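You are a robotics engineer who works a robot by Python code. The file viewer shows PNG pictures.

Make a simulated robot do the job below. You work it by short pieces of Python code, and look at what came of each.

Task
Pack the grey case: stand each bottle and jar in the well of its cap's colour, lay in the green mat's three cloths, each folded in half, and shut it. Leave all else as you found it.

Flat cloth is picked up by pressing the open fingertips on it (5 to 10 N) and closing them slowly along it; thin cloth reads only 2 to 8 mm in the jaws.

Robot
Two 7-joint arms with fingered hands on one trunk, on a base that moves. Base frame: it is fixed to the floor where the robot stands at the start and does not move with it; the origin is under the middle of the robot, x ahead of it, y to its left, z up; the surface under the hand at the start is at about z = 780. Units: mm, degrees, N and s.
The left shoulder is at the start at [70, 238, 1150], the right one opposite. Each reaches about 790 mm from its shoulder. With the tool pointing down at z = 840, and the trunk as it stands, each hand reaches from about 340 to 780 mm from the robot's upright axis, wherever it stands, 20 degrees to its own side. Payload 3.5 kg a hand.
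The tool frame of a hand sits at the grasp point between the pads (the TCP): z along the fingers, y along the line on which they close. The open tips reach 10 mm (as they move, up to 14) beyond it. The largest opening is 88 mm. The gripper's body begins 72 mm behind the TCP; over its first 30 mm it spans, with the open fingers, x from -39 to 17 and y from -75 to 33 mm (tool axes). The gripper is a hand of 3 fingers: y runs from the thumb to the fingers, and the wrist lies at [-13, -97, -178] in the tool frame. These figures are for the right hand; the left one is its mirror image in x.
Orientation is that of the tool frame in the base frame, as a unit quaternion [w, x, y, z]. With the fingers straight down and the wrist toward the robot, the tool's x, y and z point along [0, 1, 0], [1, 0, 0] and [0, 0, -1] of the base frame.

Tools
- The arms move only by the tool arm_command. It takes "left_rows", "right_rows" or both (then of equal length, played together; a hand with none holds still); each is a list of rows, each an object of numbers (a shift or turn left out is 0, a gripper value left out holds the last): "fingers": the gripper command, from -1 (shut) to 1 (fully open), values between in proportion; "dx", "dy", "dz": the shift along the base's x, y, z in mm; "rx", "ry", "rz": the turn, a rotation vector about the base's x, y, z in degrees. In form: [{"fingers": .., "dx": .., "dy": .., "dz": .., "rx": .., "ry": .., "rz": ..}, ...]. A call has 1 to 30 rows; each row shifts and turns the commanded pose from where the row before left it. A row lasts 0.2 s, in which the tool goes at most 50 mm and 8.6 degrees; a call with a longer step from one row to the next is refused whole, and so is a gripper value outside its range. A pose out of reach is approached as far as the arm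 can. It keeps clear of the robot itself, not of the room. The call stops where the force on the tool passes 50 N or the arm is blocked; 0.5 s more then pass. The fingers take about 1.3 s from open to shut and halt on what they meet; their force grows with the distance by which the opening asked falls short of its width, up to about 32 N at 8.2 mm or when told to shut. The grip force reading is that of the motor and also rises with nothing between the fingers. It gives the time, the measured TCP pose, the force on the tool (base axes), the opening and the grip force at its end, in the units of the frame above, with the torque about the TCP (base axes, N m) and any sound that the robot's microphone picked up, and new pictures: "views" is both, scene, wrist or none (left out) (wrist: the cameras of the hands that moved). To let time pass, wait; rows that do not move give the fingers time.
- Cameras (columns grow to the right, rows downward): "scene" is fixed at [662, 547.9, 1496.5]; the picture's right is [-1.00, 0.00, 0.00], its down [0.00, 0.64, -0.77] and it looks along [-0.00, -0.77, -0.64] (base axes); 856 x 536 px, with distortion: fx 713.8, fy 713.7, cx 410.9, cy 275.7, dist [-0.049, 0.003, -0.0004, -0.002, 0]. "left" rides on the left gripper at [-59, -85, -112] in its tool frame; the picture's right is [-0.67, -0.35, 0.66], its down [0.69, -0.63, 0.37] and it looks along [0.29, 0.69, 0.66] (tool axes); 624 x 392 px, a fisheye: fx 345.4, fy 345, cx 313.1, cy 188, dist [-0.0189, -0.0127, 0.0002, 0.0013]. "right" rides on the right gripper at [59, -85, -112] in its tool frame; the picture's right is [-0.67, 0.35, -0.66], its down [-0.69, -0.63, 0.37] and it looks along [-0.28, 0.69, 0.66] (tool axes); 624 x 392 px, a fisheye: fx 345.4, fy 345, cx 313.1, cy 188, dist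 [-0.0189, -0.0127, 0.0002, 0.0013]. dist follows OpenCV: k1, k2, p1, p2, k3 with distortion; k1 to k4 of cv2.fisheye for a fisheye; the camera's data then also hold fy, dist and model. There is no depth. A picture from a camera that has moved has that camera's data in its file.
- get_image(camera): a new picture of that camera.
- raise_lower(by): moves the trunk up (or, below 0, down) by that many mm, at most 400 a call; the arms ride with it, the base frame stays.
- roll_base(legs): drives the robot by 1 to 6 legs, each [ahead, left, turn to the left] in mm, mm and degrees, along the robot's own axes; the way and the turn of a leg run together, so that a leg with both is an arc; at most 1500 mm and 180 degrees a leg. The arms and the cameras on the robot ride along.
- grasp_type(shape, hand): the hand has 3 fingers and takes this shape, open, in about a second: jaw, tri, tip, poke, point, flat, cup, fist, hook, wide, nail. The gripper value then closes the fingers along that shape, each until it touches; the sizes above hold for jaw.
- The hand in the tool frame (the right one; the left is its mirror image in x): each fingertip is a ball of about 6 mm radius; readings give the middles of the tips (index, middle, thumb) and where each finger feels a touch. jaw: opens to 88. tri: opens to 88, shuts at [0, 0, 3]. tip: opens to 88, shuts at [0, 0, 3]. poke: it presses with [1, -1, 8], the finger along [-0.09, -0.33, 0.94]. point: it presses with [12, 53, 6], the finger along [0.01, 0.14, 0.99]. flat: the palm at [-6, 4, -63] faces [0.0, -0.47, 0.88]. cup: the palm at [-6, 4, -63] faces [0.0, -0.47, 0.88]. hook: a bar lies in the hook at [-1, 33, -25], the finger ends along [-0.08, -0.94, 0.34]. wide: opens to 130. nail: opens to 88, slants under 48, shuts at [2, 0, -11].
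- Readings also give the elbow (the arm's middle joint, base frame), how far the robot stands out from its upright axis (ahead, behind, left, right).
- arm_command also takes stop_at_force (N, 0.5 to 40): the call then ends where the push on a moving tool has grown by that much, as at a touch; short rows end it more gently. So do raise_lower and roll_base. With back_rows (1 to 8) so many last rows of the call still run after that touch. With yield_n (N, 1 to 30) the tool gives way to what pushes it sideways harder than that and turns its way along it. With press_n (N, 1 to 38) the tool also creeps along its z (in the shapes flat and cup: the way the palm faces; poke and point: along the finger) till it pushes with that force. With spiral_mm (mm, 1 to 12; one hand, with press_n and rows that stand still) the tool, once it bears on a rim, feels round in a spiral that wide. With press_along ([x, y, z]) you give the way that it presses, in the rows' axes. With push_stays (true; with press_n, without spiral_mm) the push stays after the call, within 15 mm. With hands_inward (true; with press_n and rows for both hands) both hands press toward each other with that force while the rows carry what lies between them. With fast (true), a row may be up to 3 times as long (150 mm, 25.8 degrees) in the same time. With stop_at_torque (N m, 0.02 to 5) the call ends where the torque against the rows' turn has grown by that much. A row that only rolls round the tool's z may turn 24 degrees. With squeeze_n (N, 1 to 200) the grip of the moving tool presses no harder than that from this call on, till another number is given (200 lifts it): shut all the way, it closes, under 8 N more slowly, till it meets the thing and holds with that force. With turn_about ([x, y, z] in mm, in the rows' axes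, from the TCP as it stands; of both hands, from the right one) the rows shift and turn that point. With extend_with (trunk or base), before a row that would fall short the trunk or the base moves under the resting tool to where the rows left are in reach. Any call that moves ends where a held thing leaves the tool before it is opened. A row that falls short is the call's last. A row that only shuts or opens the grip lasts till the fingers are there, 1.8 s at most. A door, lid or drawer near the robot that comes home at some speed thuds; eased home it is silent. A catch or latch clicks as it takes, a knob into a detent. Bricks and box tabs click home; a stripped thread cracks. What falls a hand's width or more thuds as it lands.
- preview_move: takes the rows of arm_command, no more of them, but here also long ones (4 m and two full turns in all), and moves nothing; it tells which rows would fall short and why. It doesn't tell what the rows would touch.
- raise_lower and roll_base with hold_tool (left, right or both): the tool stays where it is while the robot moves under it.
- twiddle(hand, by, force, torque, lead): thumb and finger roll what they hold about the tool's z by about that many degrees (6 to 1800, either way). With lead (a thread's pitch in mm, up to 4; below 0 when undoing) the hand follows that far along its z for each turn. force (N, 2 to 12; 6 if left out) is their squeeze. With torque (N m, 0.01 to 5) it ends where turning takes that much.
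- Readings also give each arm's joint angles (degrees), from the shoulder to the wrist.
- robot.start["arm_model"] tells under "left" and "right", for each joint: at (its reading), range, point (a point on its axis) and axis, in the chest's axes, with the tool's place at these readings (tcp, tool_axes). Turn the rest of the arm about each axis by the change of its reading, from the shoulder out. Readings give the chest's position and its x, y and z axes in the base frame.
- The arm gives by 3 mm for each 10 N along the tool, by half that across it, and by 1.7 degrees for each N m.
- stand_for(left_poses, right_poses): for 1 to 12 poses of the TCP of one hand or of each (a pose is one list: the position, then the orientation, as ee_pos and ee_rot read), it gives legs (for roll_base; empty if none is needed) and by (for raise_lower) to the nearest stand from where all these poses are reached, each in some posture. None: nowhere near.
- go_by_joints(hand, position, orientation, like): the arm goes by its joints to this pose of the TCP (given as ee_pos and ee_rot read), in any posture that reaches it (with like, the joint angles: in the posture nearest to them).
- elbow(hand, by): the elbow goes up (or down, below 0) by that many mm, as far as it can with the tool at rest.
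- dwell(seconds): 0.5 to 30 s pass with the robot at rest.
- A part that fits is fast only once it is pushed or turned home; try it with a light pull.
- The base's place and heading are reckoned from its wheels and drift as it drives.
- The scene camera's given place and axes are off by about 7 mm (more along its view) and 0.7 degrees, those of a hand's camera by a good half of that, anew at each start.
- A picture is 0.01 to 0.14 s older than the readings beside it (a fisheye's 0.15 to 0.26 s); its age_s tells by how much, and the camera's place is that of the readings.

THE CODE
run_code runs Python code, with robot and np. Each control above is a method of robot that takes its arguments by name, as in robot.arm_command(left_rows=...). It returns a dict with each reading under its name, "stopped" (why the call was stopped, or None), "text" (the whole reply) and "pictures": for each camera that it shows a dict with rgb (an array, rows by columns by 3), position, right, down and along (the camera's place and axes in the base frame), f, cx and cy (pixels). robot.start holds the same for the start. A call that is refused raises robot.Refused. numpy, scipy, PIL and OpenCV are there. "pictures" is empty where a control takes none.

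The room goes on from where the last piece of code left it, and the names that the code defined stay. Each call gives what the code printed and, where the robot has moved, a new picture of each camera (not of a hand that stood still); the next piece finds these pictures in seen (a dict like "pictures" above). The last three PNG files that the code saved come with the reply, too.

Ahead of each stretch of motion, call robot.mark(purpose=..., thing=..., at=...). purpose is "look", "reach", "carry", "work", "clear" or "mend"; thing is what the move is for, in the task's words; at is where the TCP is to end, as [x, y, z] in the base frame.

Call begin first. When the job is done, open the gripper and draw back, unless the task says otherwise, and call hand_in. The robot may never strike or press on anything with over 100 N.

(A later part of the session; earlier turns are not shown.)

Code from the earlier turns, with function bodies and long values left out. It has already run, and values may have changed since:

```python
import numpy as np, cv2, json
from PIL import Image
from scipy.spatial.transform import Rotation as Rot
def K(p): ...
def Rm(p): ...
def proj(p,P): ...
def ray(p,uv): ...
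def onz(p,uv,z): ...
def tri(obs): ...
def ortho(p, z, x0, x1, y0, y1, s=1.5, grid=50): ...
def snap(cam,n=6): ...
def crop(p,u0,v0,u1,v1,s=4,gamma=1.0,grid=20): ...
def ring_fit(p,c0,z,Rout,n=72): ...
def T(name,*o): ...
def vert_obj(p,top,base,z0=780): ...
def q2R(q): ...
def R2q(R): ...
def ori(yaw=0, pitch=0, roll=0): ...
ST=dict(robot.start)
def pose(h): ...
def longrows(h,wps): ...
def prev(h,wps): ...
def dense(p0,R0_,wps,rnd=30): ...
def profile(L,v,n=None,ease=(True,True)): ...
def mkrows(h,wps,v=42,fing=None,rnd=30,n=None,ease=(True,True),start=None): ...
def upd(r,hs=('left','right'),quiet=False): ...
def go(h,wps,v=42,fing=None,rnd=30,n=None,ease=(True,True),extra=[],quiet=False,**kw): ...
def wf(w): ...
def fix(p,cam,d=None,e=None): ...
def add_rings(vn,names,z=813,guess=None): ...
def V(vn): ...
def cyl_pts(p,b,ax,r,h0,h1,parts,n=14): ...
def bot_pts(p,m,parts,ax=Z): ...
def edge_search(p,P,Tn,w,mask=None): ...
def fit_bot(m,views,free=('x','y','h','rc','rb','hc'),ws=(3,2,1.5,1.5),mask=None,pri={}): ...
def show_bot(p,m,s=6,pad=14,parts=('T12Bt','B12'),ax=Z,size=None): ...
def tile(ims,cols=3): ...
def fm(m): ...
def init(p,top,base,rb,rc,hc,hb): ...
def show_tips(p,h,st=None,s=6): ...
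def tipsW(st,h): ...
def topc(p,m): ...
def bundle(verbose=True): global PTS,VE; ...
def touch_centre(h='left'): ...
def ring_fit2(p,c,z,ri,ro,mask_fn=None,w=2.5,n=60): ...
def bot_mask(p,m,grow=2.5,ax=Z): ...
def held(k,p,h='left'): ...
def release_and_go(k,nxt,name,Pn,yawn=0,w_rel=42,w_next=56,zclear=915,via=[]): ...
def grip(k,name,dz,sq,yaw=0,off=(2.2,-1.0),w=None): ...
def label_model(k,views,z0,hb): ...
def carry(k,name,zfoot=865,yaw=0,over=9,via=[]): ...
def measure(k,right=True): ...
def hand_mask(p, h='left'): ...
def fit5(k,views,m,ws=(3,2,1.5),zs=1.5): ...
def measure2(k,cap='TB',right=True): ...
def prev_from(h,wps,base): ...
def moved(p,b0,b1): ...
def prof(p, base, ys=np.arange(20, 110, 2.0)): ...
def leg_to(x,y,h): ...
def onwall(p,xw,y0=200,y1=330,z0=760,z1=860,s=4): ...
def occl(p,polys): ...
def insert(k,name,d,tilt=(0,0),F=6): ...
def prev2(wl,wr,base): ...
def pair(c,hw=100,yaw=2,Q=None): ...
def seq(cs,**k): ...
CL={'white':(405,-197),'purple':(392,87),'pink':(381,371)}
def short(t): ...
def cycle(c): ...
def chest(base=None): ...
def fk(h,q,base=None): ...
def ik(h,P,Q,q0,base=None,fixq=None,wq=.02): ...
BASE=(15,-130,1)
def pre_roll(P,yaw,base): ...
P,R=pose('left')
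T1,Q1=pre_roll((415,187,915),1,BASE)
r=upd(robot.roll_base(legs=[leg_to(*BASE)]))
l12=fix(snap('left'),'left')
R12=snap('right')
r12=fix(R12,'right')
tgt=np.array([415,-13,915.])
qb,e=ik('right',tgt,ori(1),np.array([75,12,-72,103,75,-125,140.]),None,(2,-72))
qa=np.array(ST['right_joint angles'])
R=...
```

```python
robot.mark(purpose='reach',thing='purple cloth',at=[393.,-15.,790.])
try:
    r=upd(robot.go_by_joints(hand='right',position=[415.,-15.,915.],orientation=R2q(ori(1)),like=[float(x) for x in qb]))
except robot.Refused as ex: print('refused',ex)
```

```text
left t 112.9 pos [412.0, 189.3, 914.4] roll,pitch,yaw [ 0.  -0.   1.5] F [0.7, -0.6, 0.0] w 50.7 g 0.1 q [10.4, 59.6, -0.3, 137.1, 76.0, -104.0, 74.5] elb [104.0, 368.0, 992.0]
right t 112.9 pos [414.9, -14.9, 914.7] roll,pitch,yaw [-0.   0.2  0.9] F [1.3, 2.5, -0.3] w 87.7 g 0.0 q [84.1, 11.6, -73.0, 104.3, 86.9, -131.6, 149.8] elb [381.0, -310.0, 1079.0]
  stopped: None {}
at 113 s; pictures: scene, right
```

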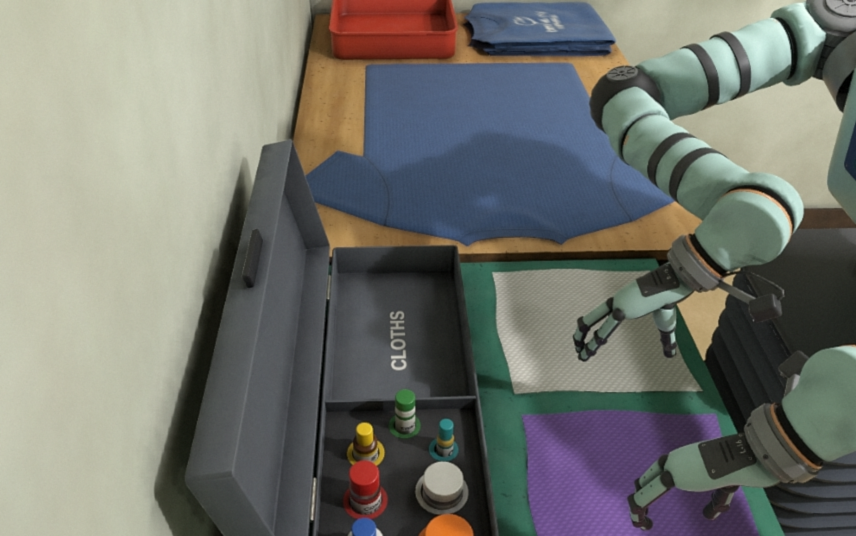

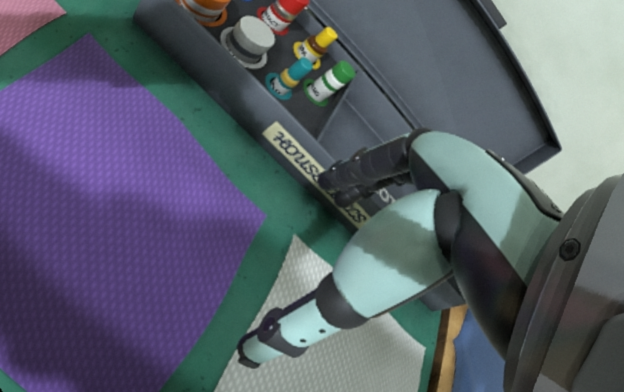

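```python
def rows2(wl,wr,v=42,fing=None,rnd=30,ease=(True,True)):
    n=max(len(mkrows('left',wl,v,None,rnd,None,ease)),len(mkrows('right',wr,v,None,rnd,None,ease)))
    return mkrows('left',wl,v,fing,rnd,n,ease),mkrows('right',wr,v,fing,rnd,n,ease)
def go2(wl,wr,v=42,fing=None,rnd=30,ease=(True,True),extra=[],quiet=False,**kw):
    a,b=rows2(wl,wr,v,fing,rnd,ease)
    return upd(robot.arm_command(left_rows=a+extra,right_rows=b+extra,**kw),('left','right'),quiet)
t=prev2(*seq([(392,86,830),(392,86,788),(400,86,950),(590,-162,950),(605,-162,890),(700,-160,800),(715,-160,900),(450,-197,900),(405,-197,830),(405,-197,788),(415,-197,950),(590,-162,950)],yaw=1),ST['robot x, y, heading']); print(t)
if 'every row' in t:
    robot.mark(purpose='reach',thing='purple cloth',at=[390.,186.,791.])
    Q1=ori(1)
    r=go2([((390,186,835),Q1),((390,186,797),Q1)],[((393.5,-14,835),Q1),((393.5,-14,797),Q1)],v=35,fing=wf(48))
    print(r['left_fingertips'],r['right_fingertips'])
```

```text
every row is in reach
left t 115.0 pos [390.3, 184.7, 797.0] roll,pitch,yaw [-0.2 -0.1  0.9] F [0.7, -1.3, -0.6] w 48.5 g 0.0 q [-2.6, 47.8, -8.4, 130.4, 49.3, -84.2, 58.9] elb [41.0, 330.0, 938.0]
right t 115.0 pos [393.4, -13.9, 797.6] roll,pitch,yaw [-0.1 -0.2  0.9] F [-0.2, 1.0, 1.0] w 47.4 g 0.0 q [72.6, 7.4, -84.4, 97.2, 66.3, -118.3, 145.2] elb [353.0, -309.0, 1012.0]
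  stopped: None {"left joints allow a turn about the tool's z of": [290.0, -70.0], "right joints allow a turn about the tool's z of": [30.0, -80.0]}
[[-4.9, 30.3, 3.2], [8.5, 30.2, 3.2], [0.4, -30.6, 4.0]] [[5.1, 28.5, 3.9], [-8.6, 30.1, 3.2], [-0.1, -30.5, 2.3]]
at 115 s; pictures: scene, right, left
```

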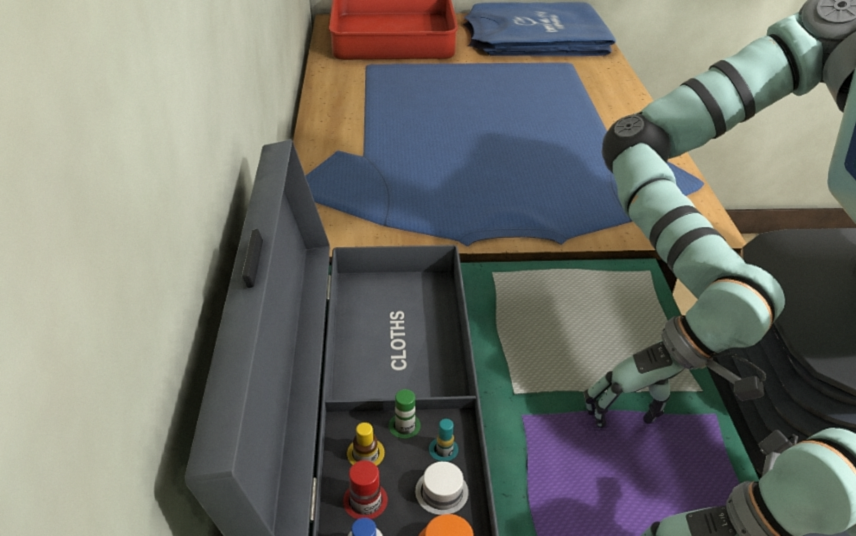

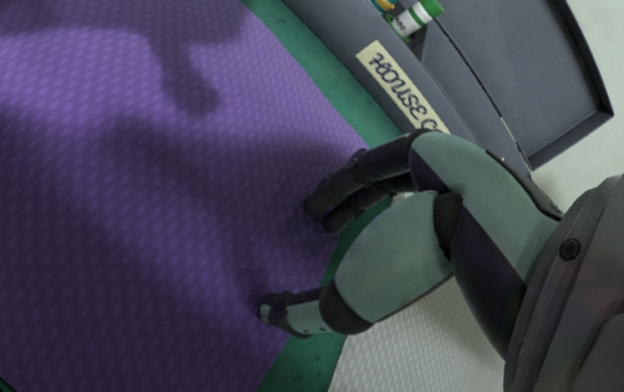

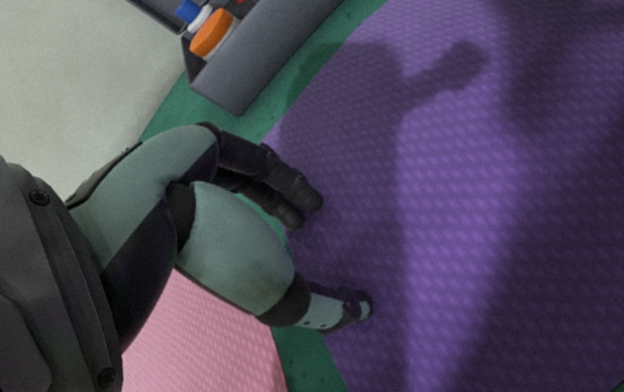

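```python
def pinch(name,w0=48,F=7,n=9):
    P,_=pose('left'); robot.mark(purpose='reach',thing=name,at=[float(P[0]),float(P[1]),790.])
    rows=[dict(dz=-2.),dict(dz=-2.)]+[dict(dz=0.)]*4+[dict(fingers=float(f)) for f in np.linspace(wf(w0),-1,n+1)[1:]]+[dict(fingers=-1)]
    r=upd(robot.arm_command(left_rows=rows,right_rows=rows,press_n=F,squeeze_n=200))
    print(r['left_fingertips'],r['right_fingertips']); return r
r=pinch('purple cloth')
La,Ra=snap('left'),snap('right')
tile([crop(La,220,130,480,340,3,.6,0),crop(Ra,146,130,406,340,3,.6,0)]).save('a.png')
```

```text
left t 117.5 pos [391.6, 184.5, 790.4] roll,pitch,yaw [-0.2  0.2  0.8] F [-1.3, -1.9, 2.1] w 35.5 g 0.0 q [-2.6, 47.2, -9.1, 129.2, 47.8, -82.5, 57.9] elb [40.0, 327.0, 935.0]
right t 117.5 pos [393.4, -14.2, 790.8] roll,pitch,yaw [-0.1 -0.2  0.9] F [-0.7, -2.2, 5.8] w 32.6 g 0.0 q [72.0, 7.2, -84.9, 96.3, 64.8, -116.9, 144.4] elb [351.0, -309.0, 1009.0]
  stopped: stopped in row 8 (left hand): the held thing left the tool; the commanded pose is now the measured one {'left_mean force': [1.51, -1.15, 6.87], 'right_mean force': [1.73, 1.77, 7.5], "left joints allow a turn about the tool's z of": [290.0, -70.0], "right joints allow a turn about the tool's z of": [30.0, -80.0], 'stopped in row 8 (left hand)': 'the held thing left the tool; the commanded pose is now the measured one'}
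[[-5.4, 26.2, 3.0], [9.1, 23.7, 2.7], [0.7, -24.8, 2.1]] [[5.3, 23.0, 3.1], [-8.8, 22.1, 3.2], [0.1, -23.9, 3.3]]
at 118 s; pictures: scene, right, left, a.png
```

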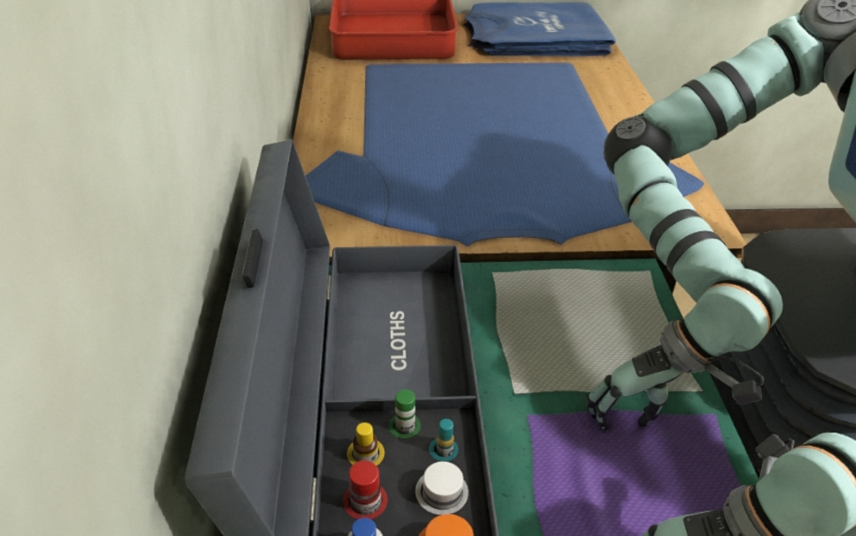

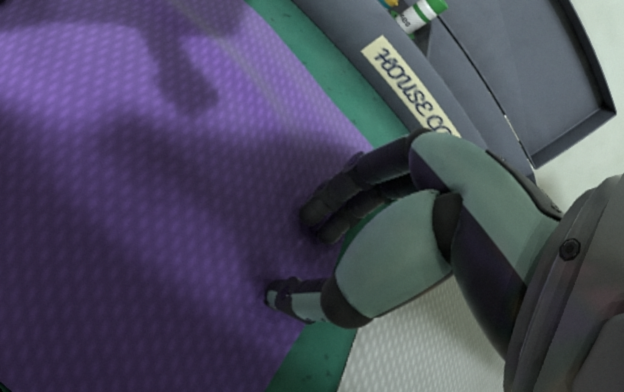

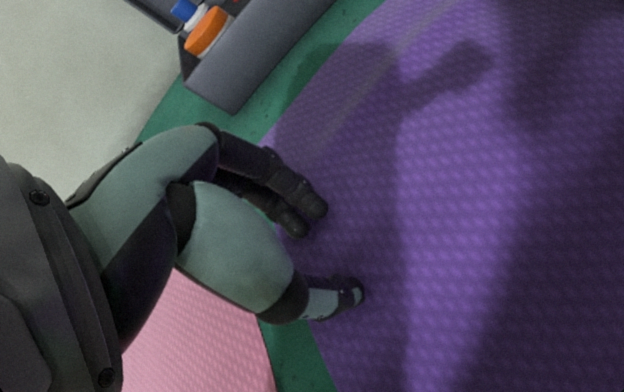

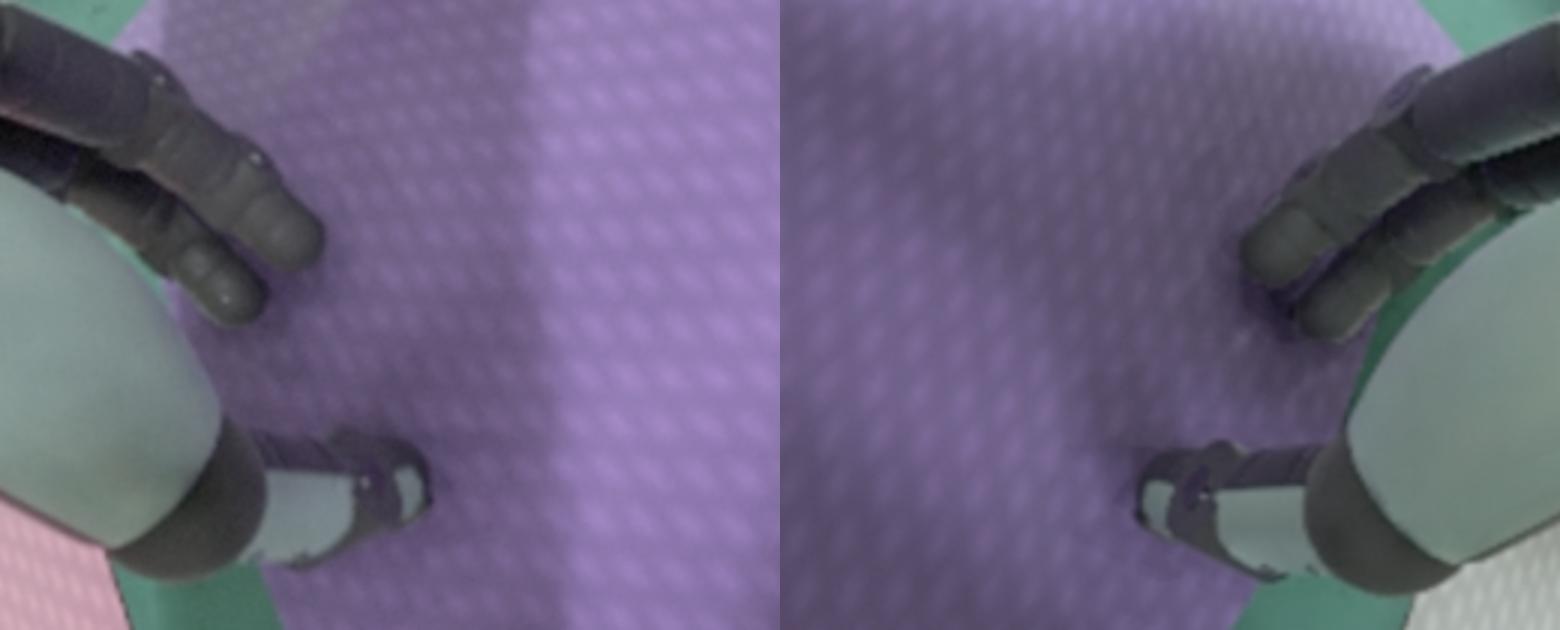

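```python
def close_on(w0,F=7,n=5):
    rows=[dict(fingers=float(f)) for f in np.linspace(wf(w0),-1,n+1)[1:]]+[dict(fingers=-1)]
    r=upd(robot.arm_command(left_rows=rows,right_rows=rows,press_n=F))
    print(r['left_fingertips'],r['right_fingertips']); return r
r=close_on(32)
La,Ra=snap('left'),snap('right')
tile([crop(La,220,130,480,340,3,.6,0),crop(Ra,146,130,406,340,3,.6,0)]).save('a.png')
```

```text
left t 121.2 pos [391.8, 184.6, 789.1] roll,pitch,yaw [-0.3  0.3  0.8] F [1.4, -0.1, 8.9] w 3.7 g 32.4 q [-2.8, 47.1, -9.1, 128.9, 47.5, -81.9, 57.5] elb [39.0, 327.0, 935.0]
right t 121.2 pos [394.0, -14.6, 789.9] roll,pitch,yaw [-0.2 -0.   0.9] F [1.2, 0.1, 6.5] w 4.1 g 32.1 q [71.9, 7.1, -85.1, 96.1, 64.4, -116.9, 144.4] elb [351.0, -309.0, 1008.0]
  stopped: None {'left_mean force': [1.71, -1.84, 6.47], 'right_mean force': [1.61, 0.9, 6.32], "left joints allow a turn about the tool's z of": [290.0, -70.0], "right joints allow a turn about the tool's z of": [30.0, -80.0]}
[[-6.1, 5.1, 1.9], [6.7, 4.1, 1.4], [-0.4, -2.7, -0.3]] [[4.5, 6.0, 3.0], [-4.7, 6.2, 2.0], [0.7, -5.1, 0.7]]
at 121 s; pictures: scene, right, left, a.png
```

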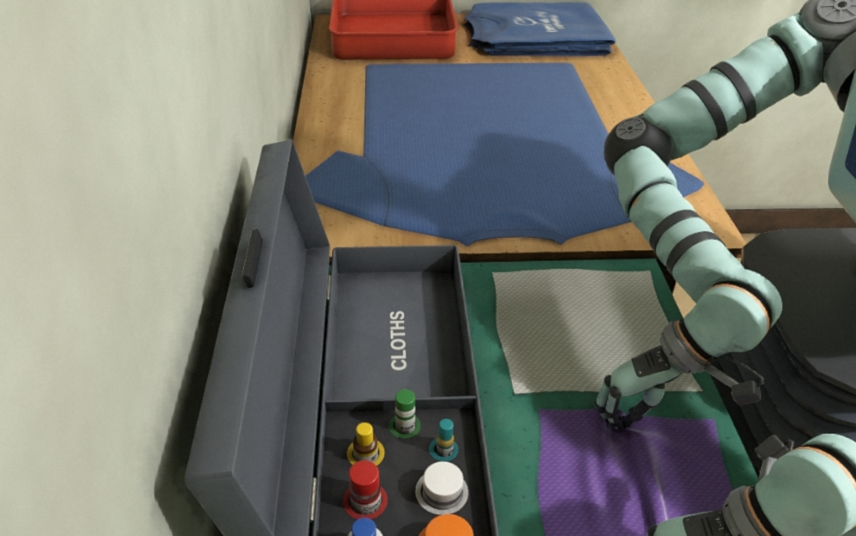

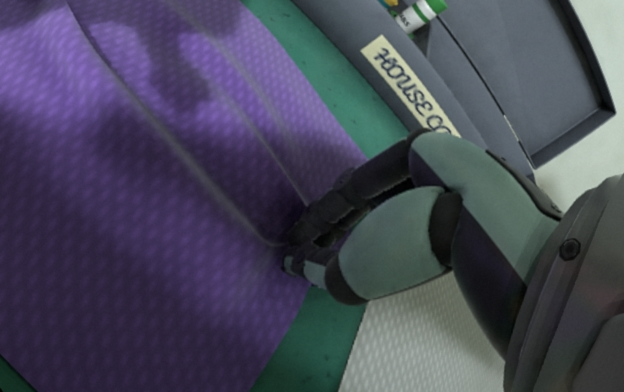

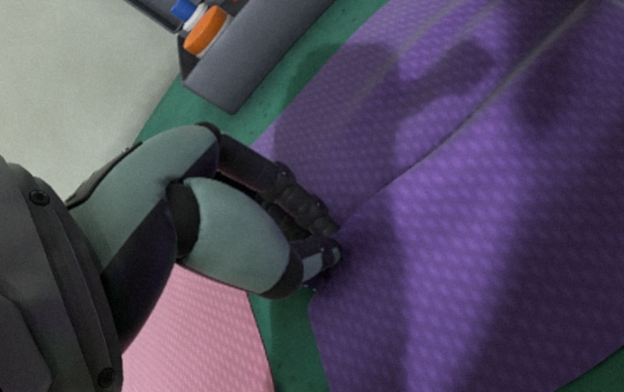

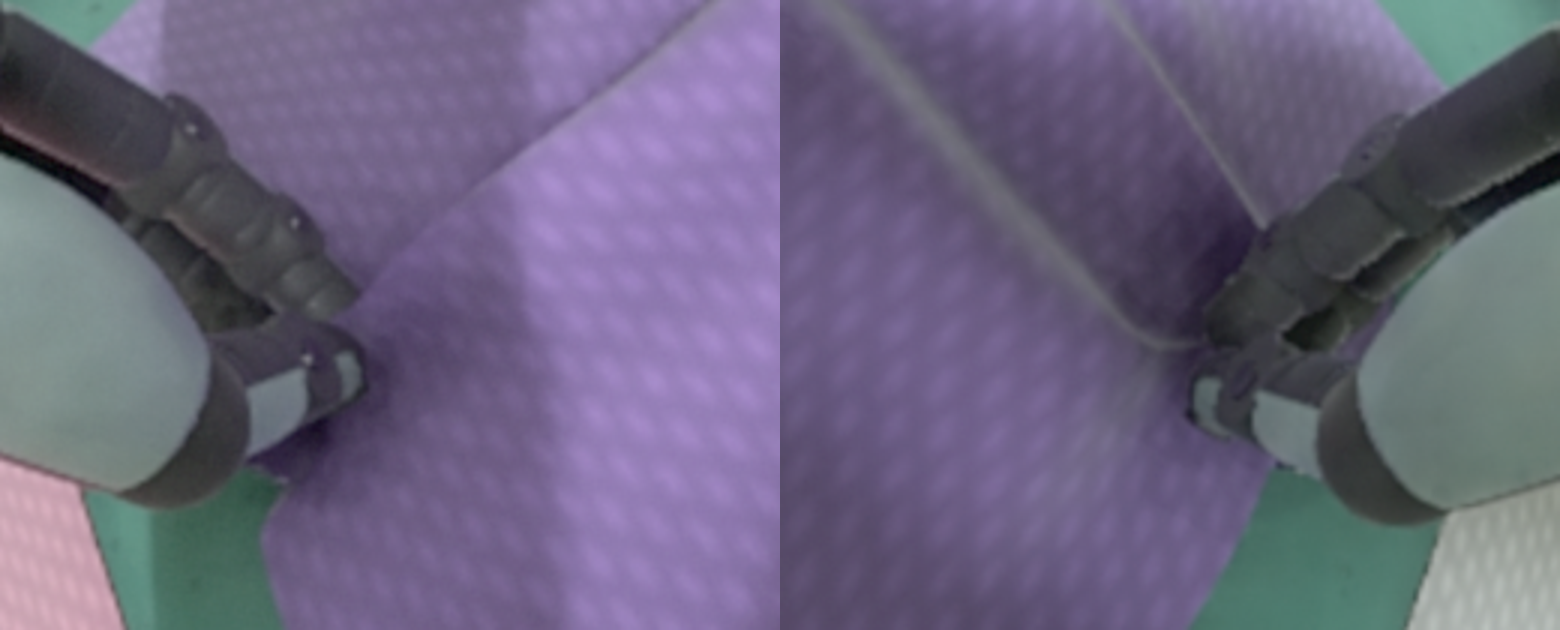

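```python
PL,_=pose('left');PR,_=pose('right')
robot.mark(purpose='work',thing='purple cloth',at=[float(PL[0]),float(PL[1]),935.])
r=go2([((393,PL[1],935),Q1)],[((395,PR[1],935),Q1)],v=22)
La,Ra,Sa2=snap('left'),snap('right'),snap('scene')
crop(Sa2,480,260,856,536,4,.7,0).save('a.png')
```

```text
left t 123.6 pos [393.4, 184.3, 931.8] roll,pitch,yaw [0.2 0.1 0.9] F [0.4, -1.1, 0.0] w 0.7 g 31.9 q [9.3, 63.0, 2.3, 141.8, 80.3, -106.3, 78.7] elb [99.0, 377.0, 1007.0]
right t 123.6 pos [394.9, -14.0, 932.6] roll,pitch,yaw [-0.1 -0.2  0.9] F [0.6, 2.1, 0.5] w 3.7 g 31.4 q [89.7, 11.9, -74.6, 107.5, 94.4, -133.2, 156.7] elb [386.0, -303.0, 1108.0]
  stopped: None {"left joints allow a turn about the tool's z of": [140.0, -50.0], "right joints allow a turn about the tool's z of": [10.0, -190.0]}
at 124 s; pictures: scene, right, left, a.png
```

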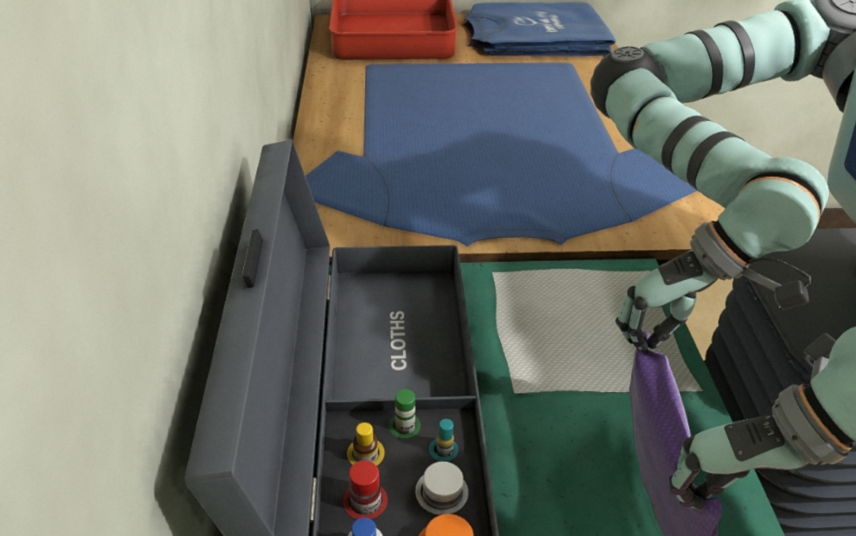

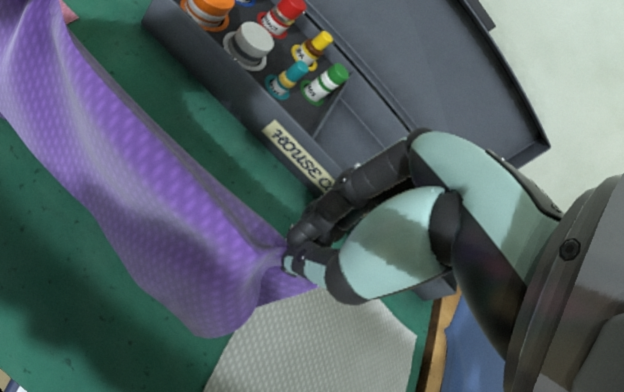

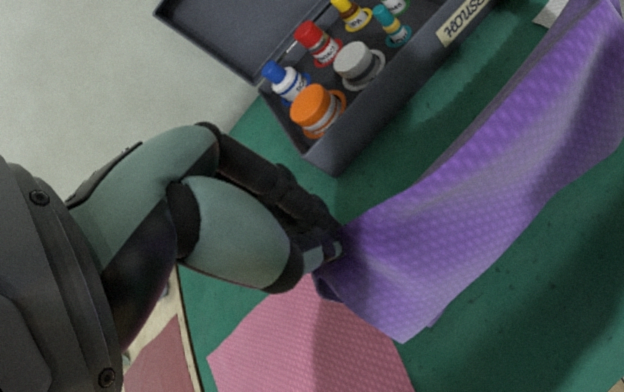

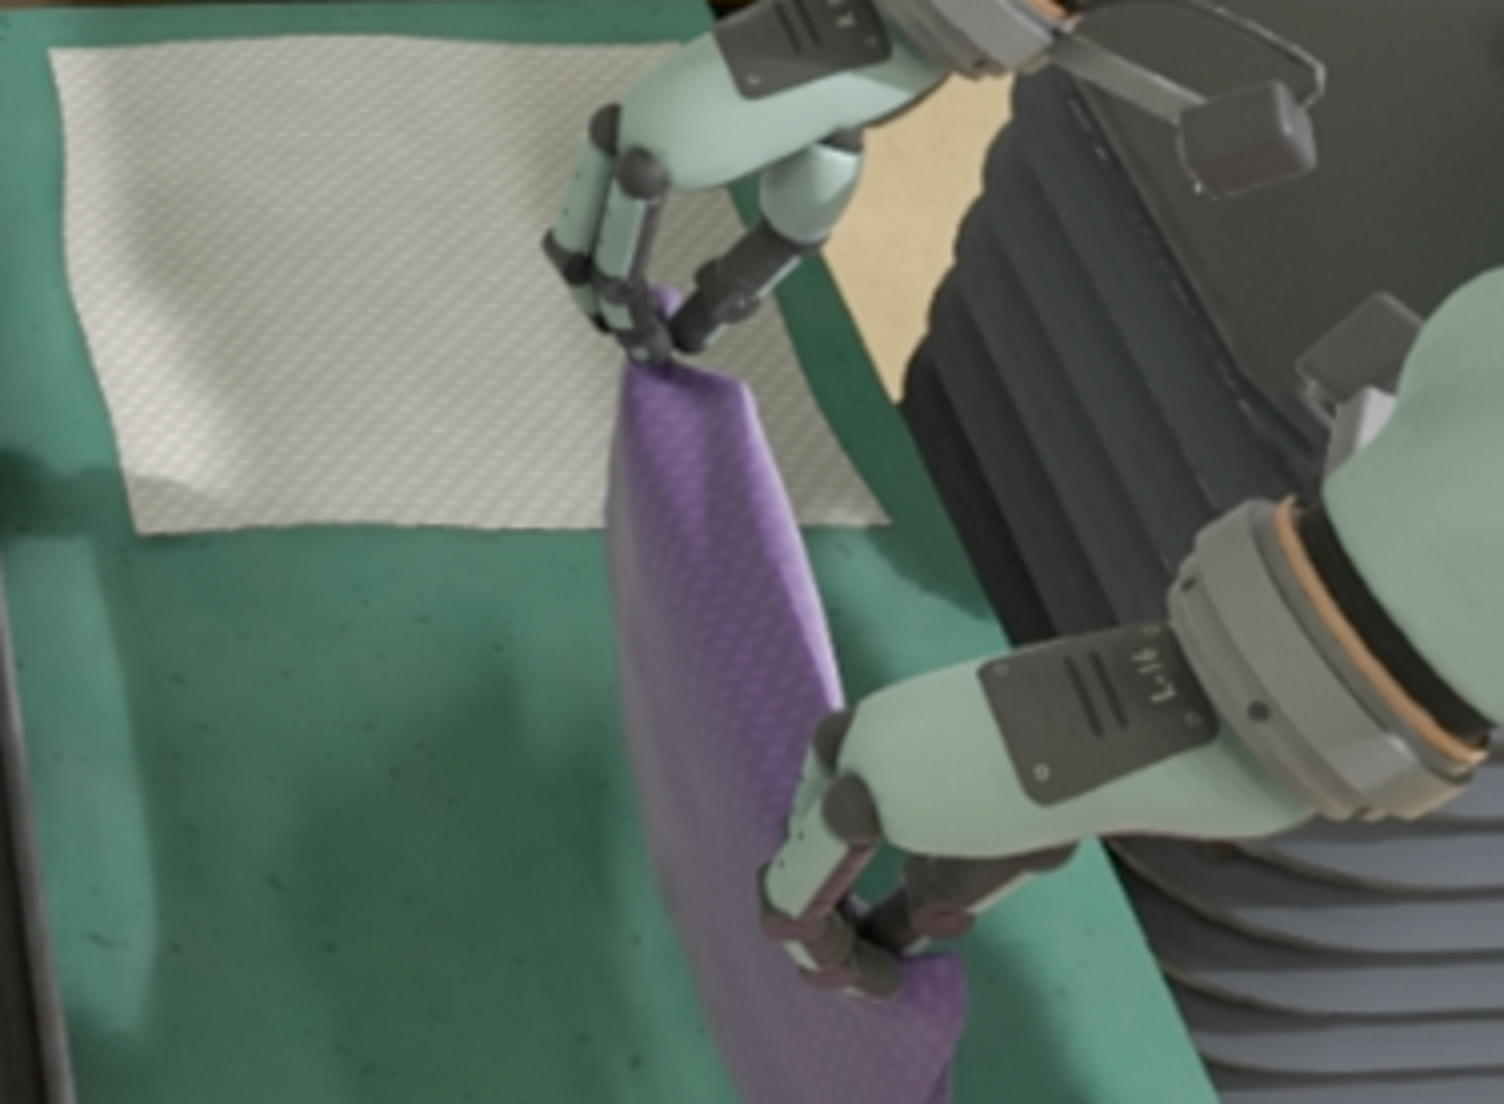

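```python
def onx(p,uv,x):
    r_=ray(p,uv)[0]; o=np.array(p['position']); return o+r_*(x-o[0])/r_[0]
def ony(p,uv,y):
    r_=ray(p,uv)[0]; o=np.array(p['position']); return o+r_*(y-o[1])/r_[1]
la,ra,sa2=fix(La,'left'),fix(Ra,'right'),fix(Sa2,'scene')
for n,p,uv in(('L near corner',la,(403,343)),('L far corner',la,(432,327)),('R near corner',ra,(207,338)),('R far?',ra,(237,332)),('R mid bottom',ra,(100,228)),('L mid bottom',la,(530,225))):
    print(n,[onx(p,uv,x).round(0).tolist() for x in(375,385,395,405)])
Image.fromarray((255*(La['rgb']/255.)**.7).astype(np.uint8)).resize((1248,784),Image.LANCZOS).save('a.png')
Image.fromarray((255*(Ra['rgb']/255.)**.7).astype(np.uint8)).resize((1248,784),Image.LANCZOS).save('b.png')
print(ST['left_fingertips'],ST['right_fingertips'])
```

```text
L near corner [[375.0, 232.0, 792.0], [385.0, 248.0, 754.0], [395.0, 264.0, 717.0], [405.0, 280.0, 679.0]]
L far corner [[375.0, 209.0, 779.0], [385.0, 221.0, 740.0], [395.0, 234.0, 701.0], [405.0, 246.0, 662.0]]
R near corner [[375.0, -49.0, 785.0], [385.0, -63.0, 746.0], [395.0, -78.0, 707.0], [405.0, -92.0, 668.0]]
R far? [[375.0, -42.0, 846.0], [385.0, -56.0, 816.0], [395.0, -69.0, 787.0], [405.0, -82.0, 757.0]]
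R mid bottom [[375.0, 67.0, 820.0], [385.0, 70.0, 787.0], [395.0, 73.0, 753.0], [405.0, 76.0, 719.0]]
L mid bottom [[375.0, 102.0, 819.0], [385.0, 99.0, 786.0], [395.0, 96.0, 752.0], [405.0, 92.0, 719.0]]
[[-6.2, 7.3, 3.9], [5.8, 3.2, 1.4], [-2.6, -0.9, 0.0]] [[4.5, 6.0, 3.0], [-4.7, 6.2, 2.0], [0.7, -5.1, 0.7]]
at 124 s; pictures: a.png, b.png
```

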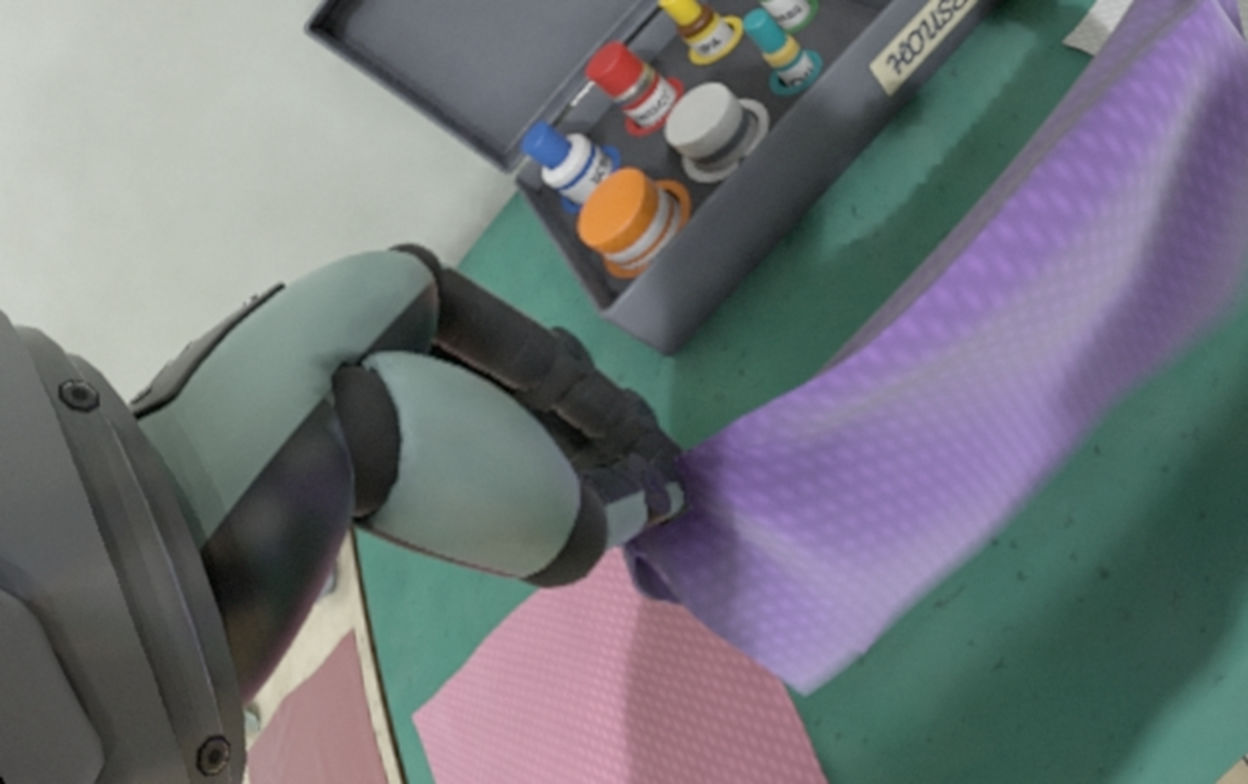

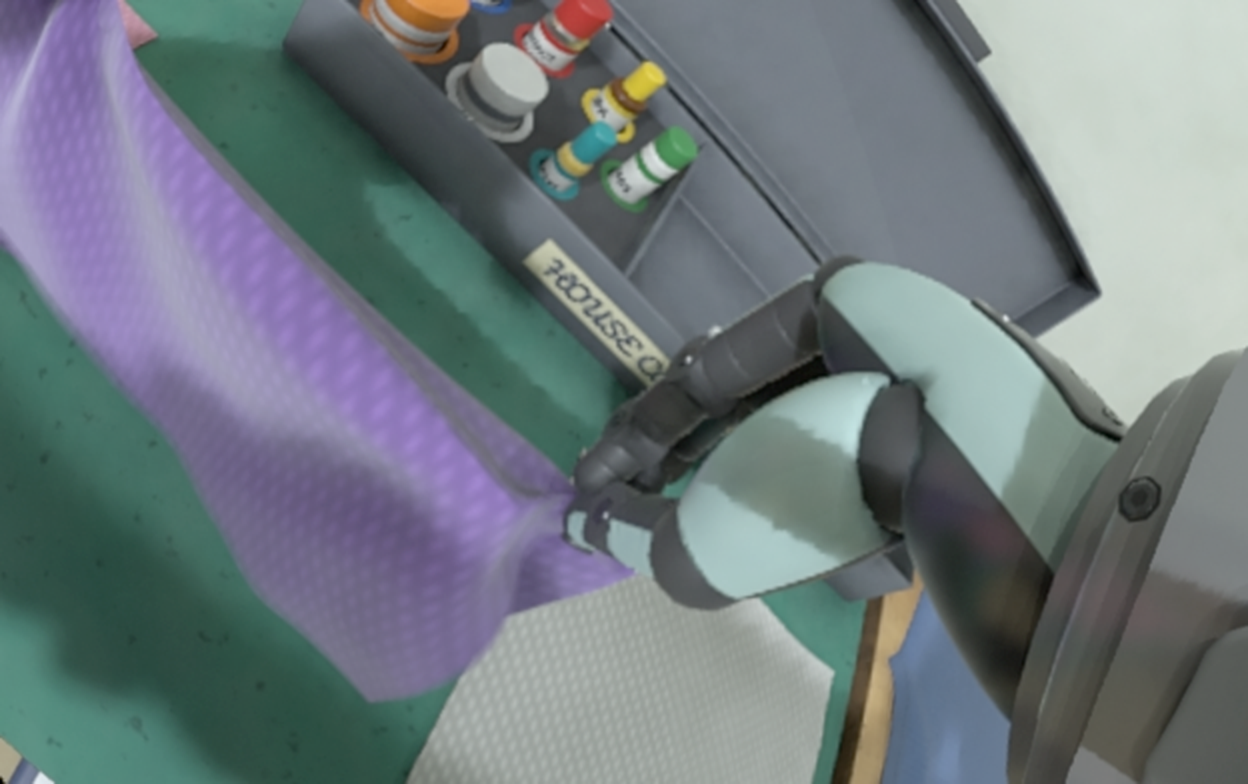

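```python
def baypair(x,z,hw=99.5,yc=-160.5):
    # x is the place along the bay's middle line
    return pair((x,yc+(x-679)*0.037,z),hw,2.1)
def bayseq(pts,hw=99.5,yc=-160.5):
    ps=[baypair(x,z,hw,yc) for x,z in pts]; return [p[0] for p in ps],[p[1] for p in ps]
hw=np.linalg.norm(pose('left')[0]-pose('right')[0])/2; print(hw)
wl,wr=bayseq([(520,975),(618,972)],hw)
t=prev2(wl+bayseq([(625,920),(718,805)],hw)[0],wr+bayseq([(625,920),(718,805)],hw)[1],ST['robot x, y, heading']); print(t)
if 'every row' in t:
    robot.mark(purpose='carry',thing='purple cloth',at=[714.,-60.,805.])
    r=go2(wl,wr,v=30,rnd=60)
    La,Ra,Sa2=snap('left'),snap('right'),snap('scene')
    crop(Sa2,300,130,580,430,4,.7,20).save('a.png')
```

```text
99.15364340254978
every row is in reach
left t 129.6 pos [614.4, -63.7, 972.2] roll,pitch,yaw [ 0.  -0.   2.3] F [0.7, -1.4, -1.4] w 0.0 g 31.7 q [71.3, 26.7, -40.6, 88.5, 70.0, -114.8, 92.8] elb [358.0, 165.0, 1050.0]
right t 129.6 pos [622.2, -261.7, 971.4] roll,pitch,yaw [-0.   0.3  1.9] F [-1.3, -1.3, 0.1] w 3.0 g 32.2 q [71.7, 46.9, -48.7, 95.7, 76.9, -99.2, 86.4] elb [355.0, -504.0, 1091.0]
  stopped: None {"left joints allow a turn about the tool's z of": [110.0, -50.0], "right joints allow a turn about the tool's z of": [100.0, -120.0]}
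at 130 s; pictures: scene, right, left, a.png
```

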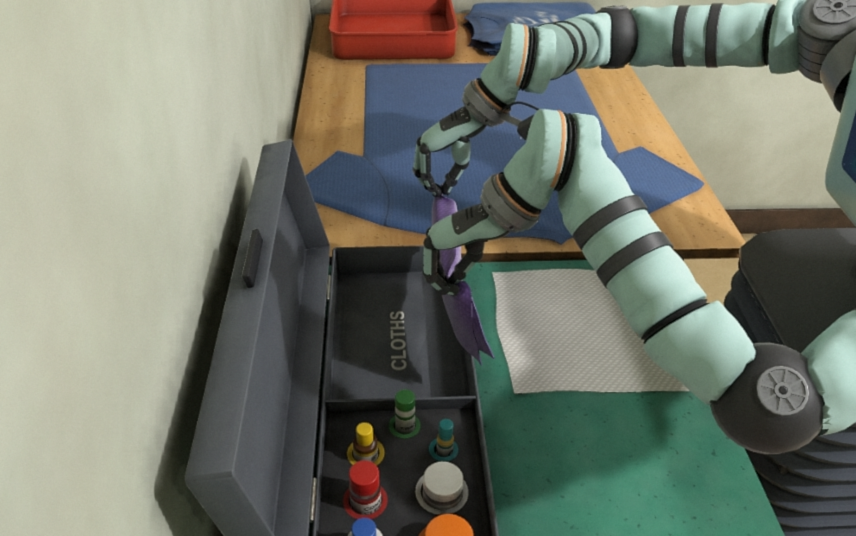

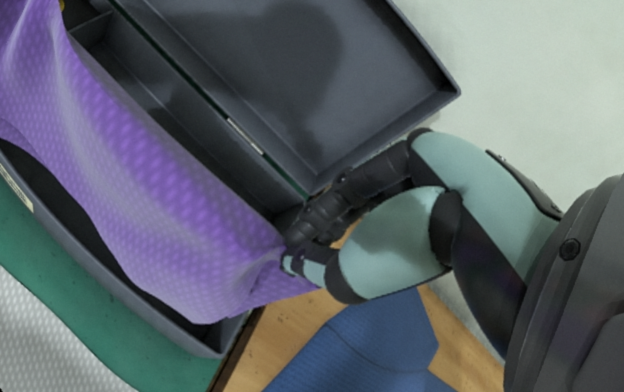

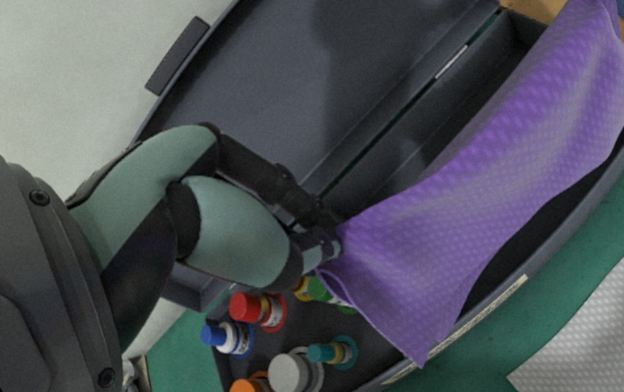

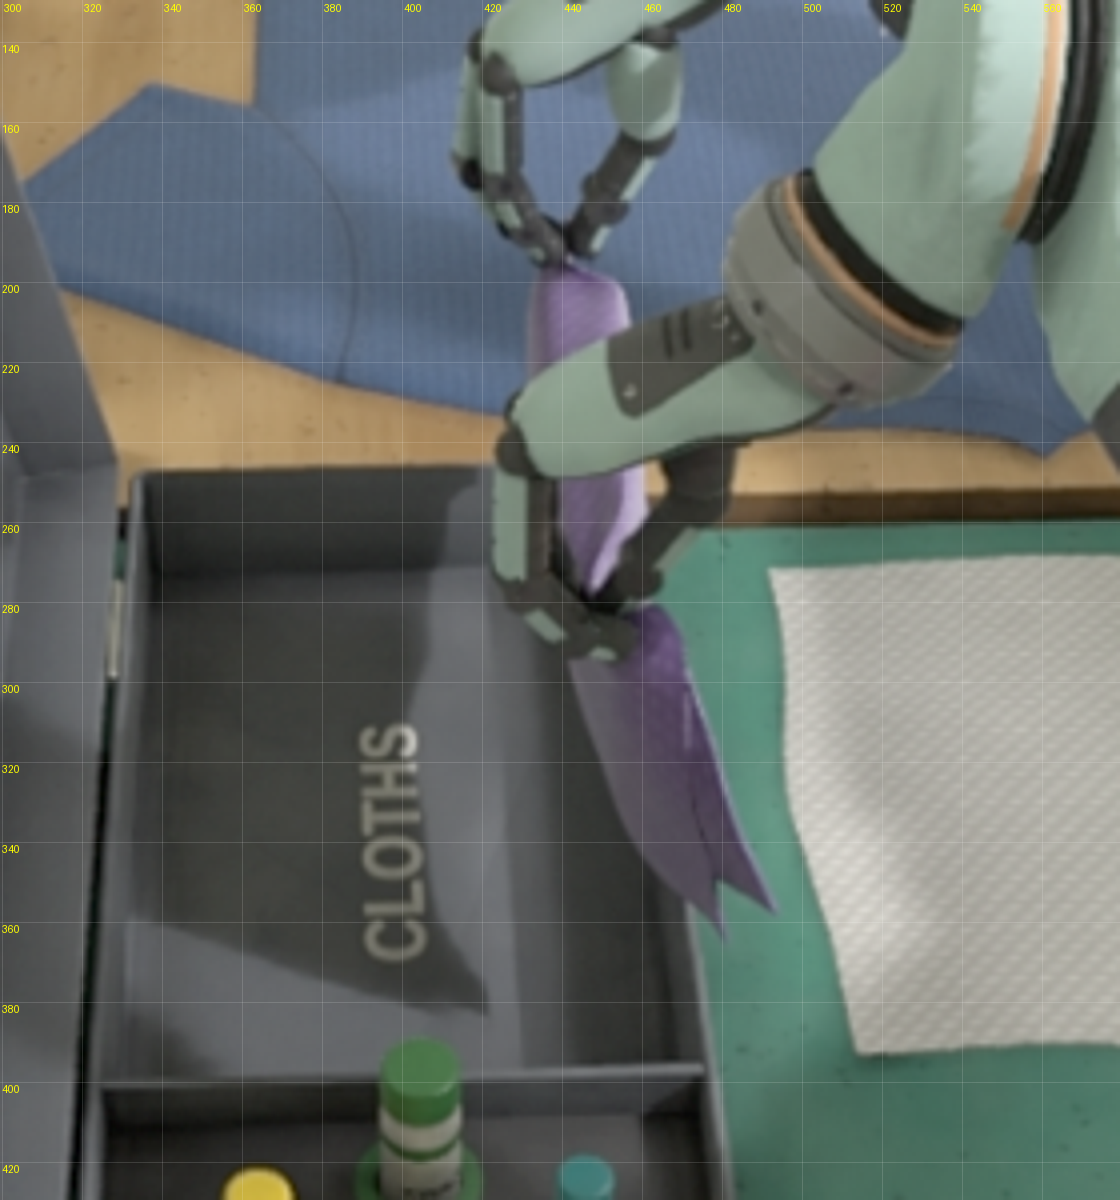

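```python
print(tri([(fix(La,'left'),(422,365)),(fix(Sa2,'scene'),(493,357))]))
robot.mark(purpose='carry',thing='purple cloth',at=[714.,-60.,805.])
r=go2(*bayseq([(630,945),(634,912),(668,868)],hw),v=14,rnd=15)
La,Ra,Sa2=snap('left'),snap('right'),snap('scene')
crop(Sa2,300,160,540,430,4,.6,20).save('a.png')
```

```text
(array([562.74918231, -41.8394012 , 878.48799297]), [array([0., 0.]), array([-0., -0.])])
left t 132.6 pos [664.1, -61.6, 867.9] roll,pitch,yaw [ 0.  -0.2  2.1] F [0.8, -1.2, 0.2] w 0.0 g 32.2 q [68.4, 21.2, -46.2, 68.1, 53.7, -88.2, 77.2] elb [352.0, 141.0, 1025.0]
right t 132.6 pos [671.2, -259.4, 868.2] roll,pitch,yaw [ 0.1 -0.2  2.6] F [-1.3, 0.8, 1.4] w 3.0 g 32.5 q [66.9, 37.1, -51.8, 75.8, 62.3, -79.8, 71.7] elb [357.0, -467.0, 1045.0]
  stopped: None {"left joints allow a turn about the tool's z of": [80.0, -50.0], "right joints allow a turn about the tool's z of": [80.0, -80.0]}
at 133 s; pictures: scene, right, left, a.png
```

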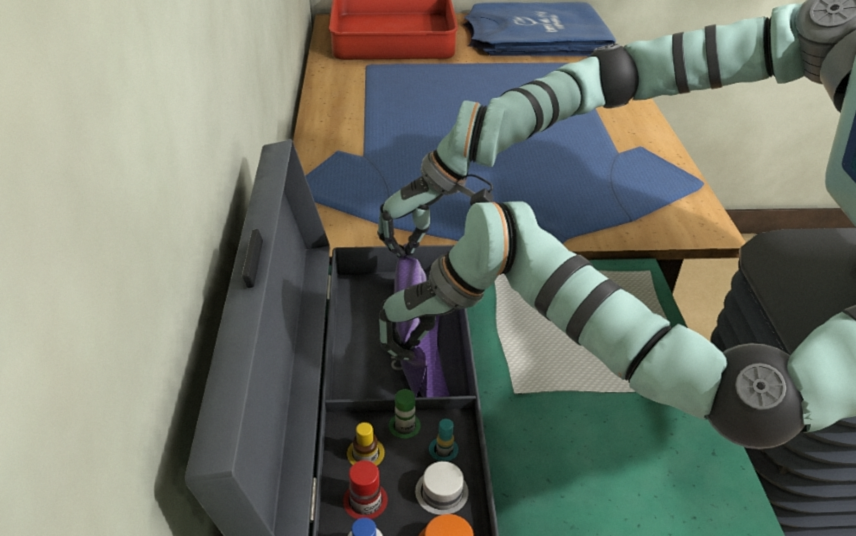

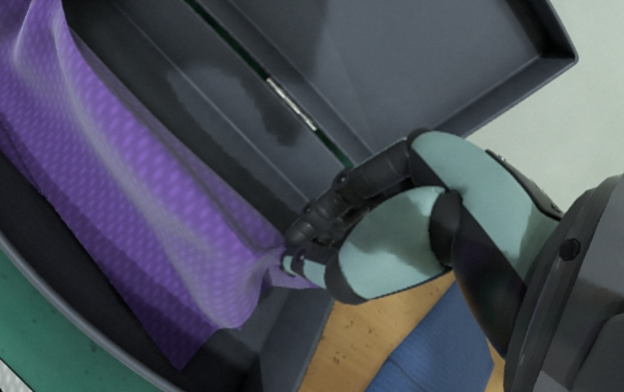

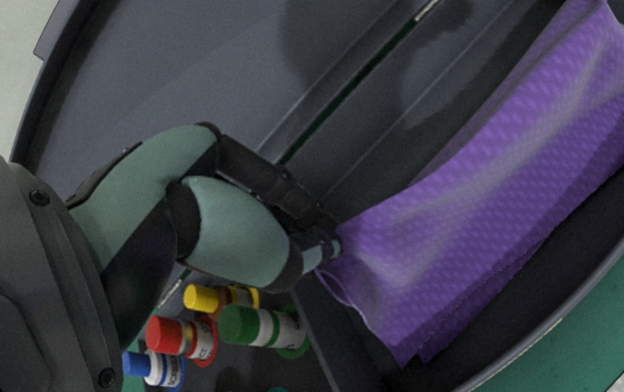

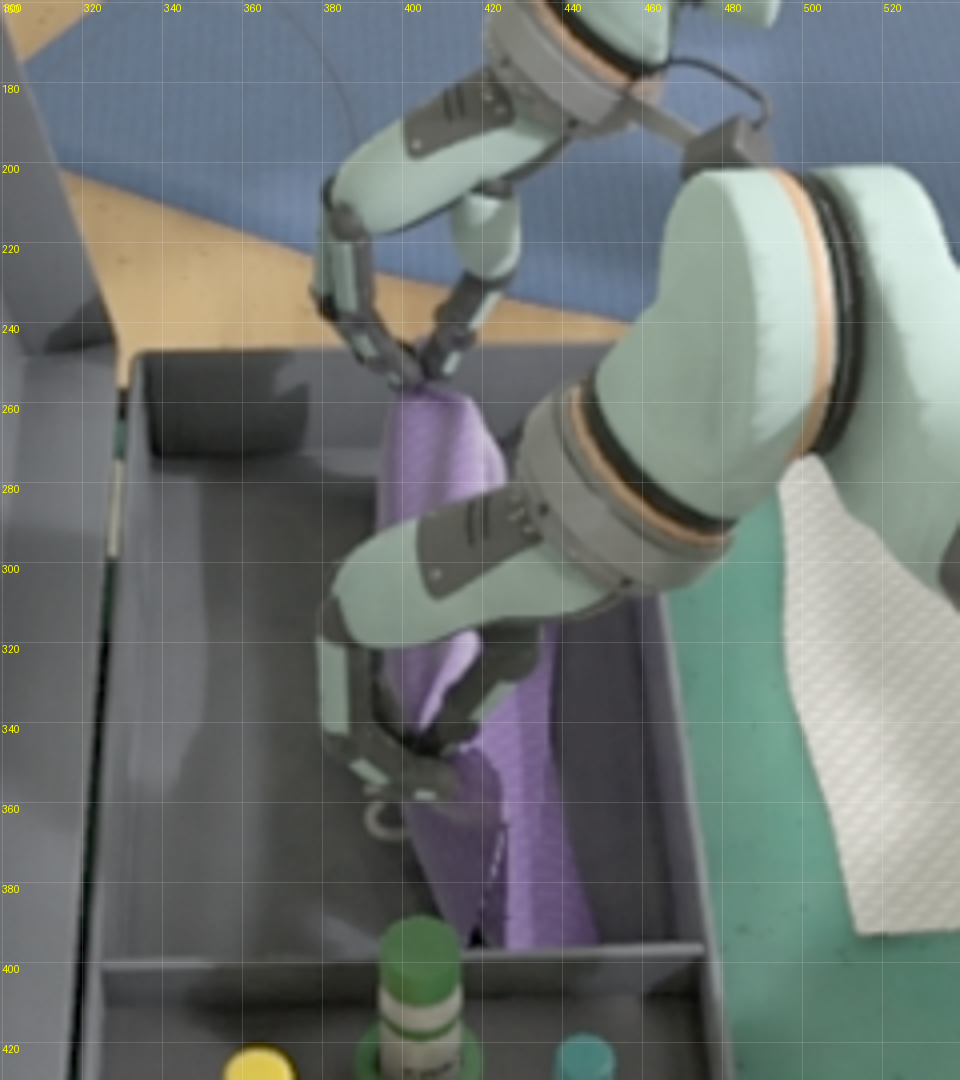

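```python
la,ra,sa2=fix(La,'left'),fix(Ra,'right'),fix(Sa2,'scene')
print('R corner',onz(ra,(180,370),786).round(0),'R mid edge',onz(ra,(60,216),786).round(0),'L corners',onz(la,(426,364),786).round(0),onz(la,(404,365),786).round(0),'L mid',onz(la,(540,245),786).round(0))
def baypair(x,z,hw=99.5,yc=-160.5,pitch=0):
    return pair((x,yc+(x-679)*0.037,z),hw,2.1,ori(2.1,pitch))
def bayseq(pts,hw=99.5,yc=-160.5):
    ps=[baypair(p[0],p[1],hw,yc,p[2] if len(p)>2 else 0) for p in pts]; return [p[0] for p in ps],[p[1] for p in ps]
for pt in[(722,810,0),(728,815,0),(734,820,0),(740,822,0),(740,820,5),(745,822,8),(750,825,10)]:
    print(pt,short(prev2(*bayseq([pt],hw),ST['robot x, y, heading'])))
tile([crop(La,300,150,624,392,3,.55,0),crop(Ra,0,150,330,392,3,.55,0)],1).save('a.png')
```

```text
R corner [ 608. -269.  786.] R mid edge [ 626. -160.  786.] L corners [609. -47. 786.] [616. -34. 786.] L mid [ 625. -139.  786.]
(722, 810, 0) ok
(728, 815, 0) ok
(734, 820, 0) l:r1:the arm is stret:4.0
(740, 822, 0) l:r1:the arm is stret:9.0
(740, 820, 5) ok
(745, 822, 8) ok
(750, 825, 10) ok
at 133 s; pictures: scene, a.png
```

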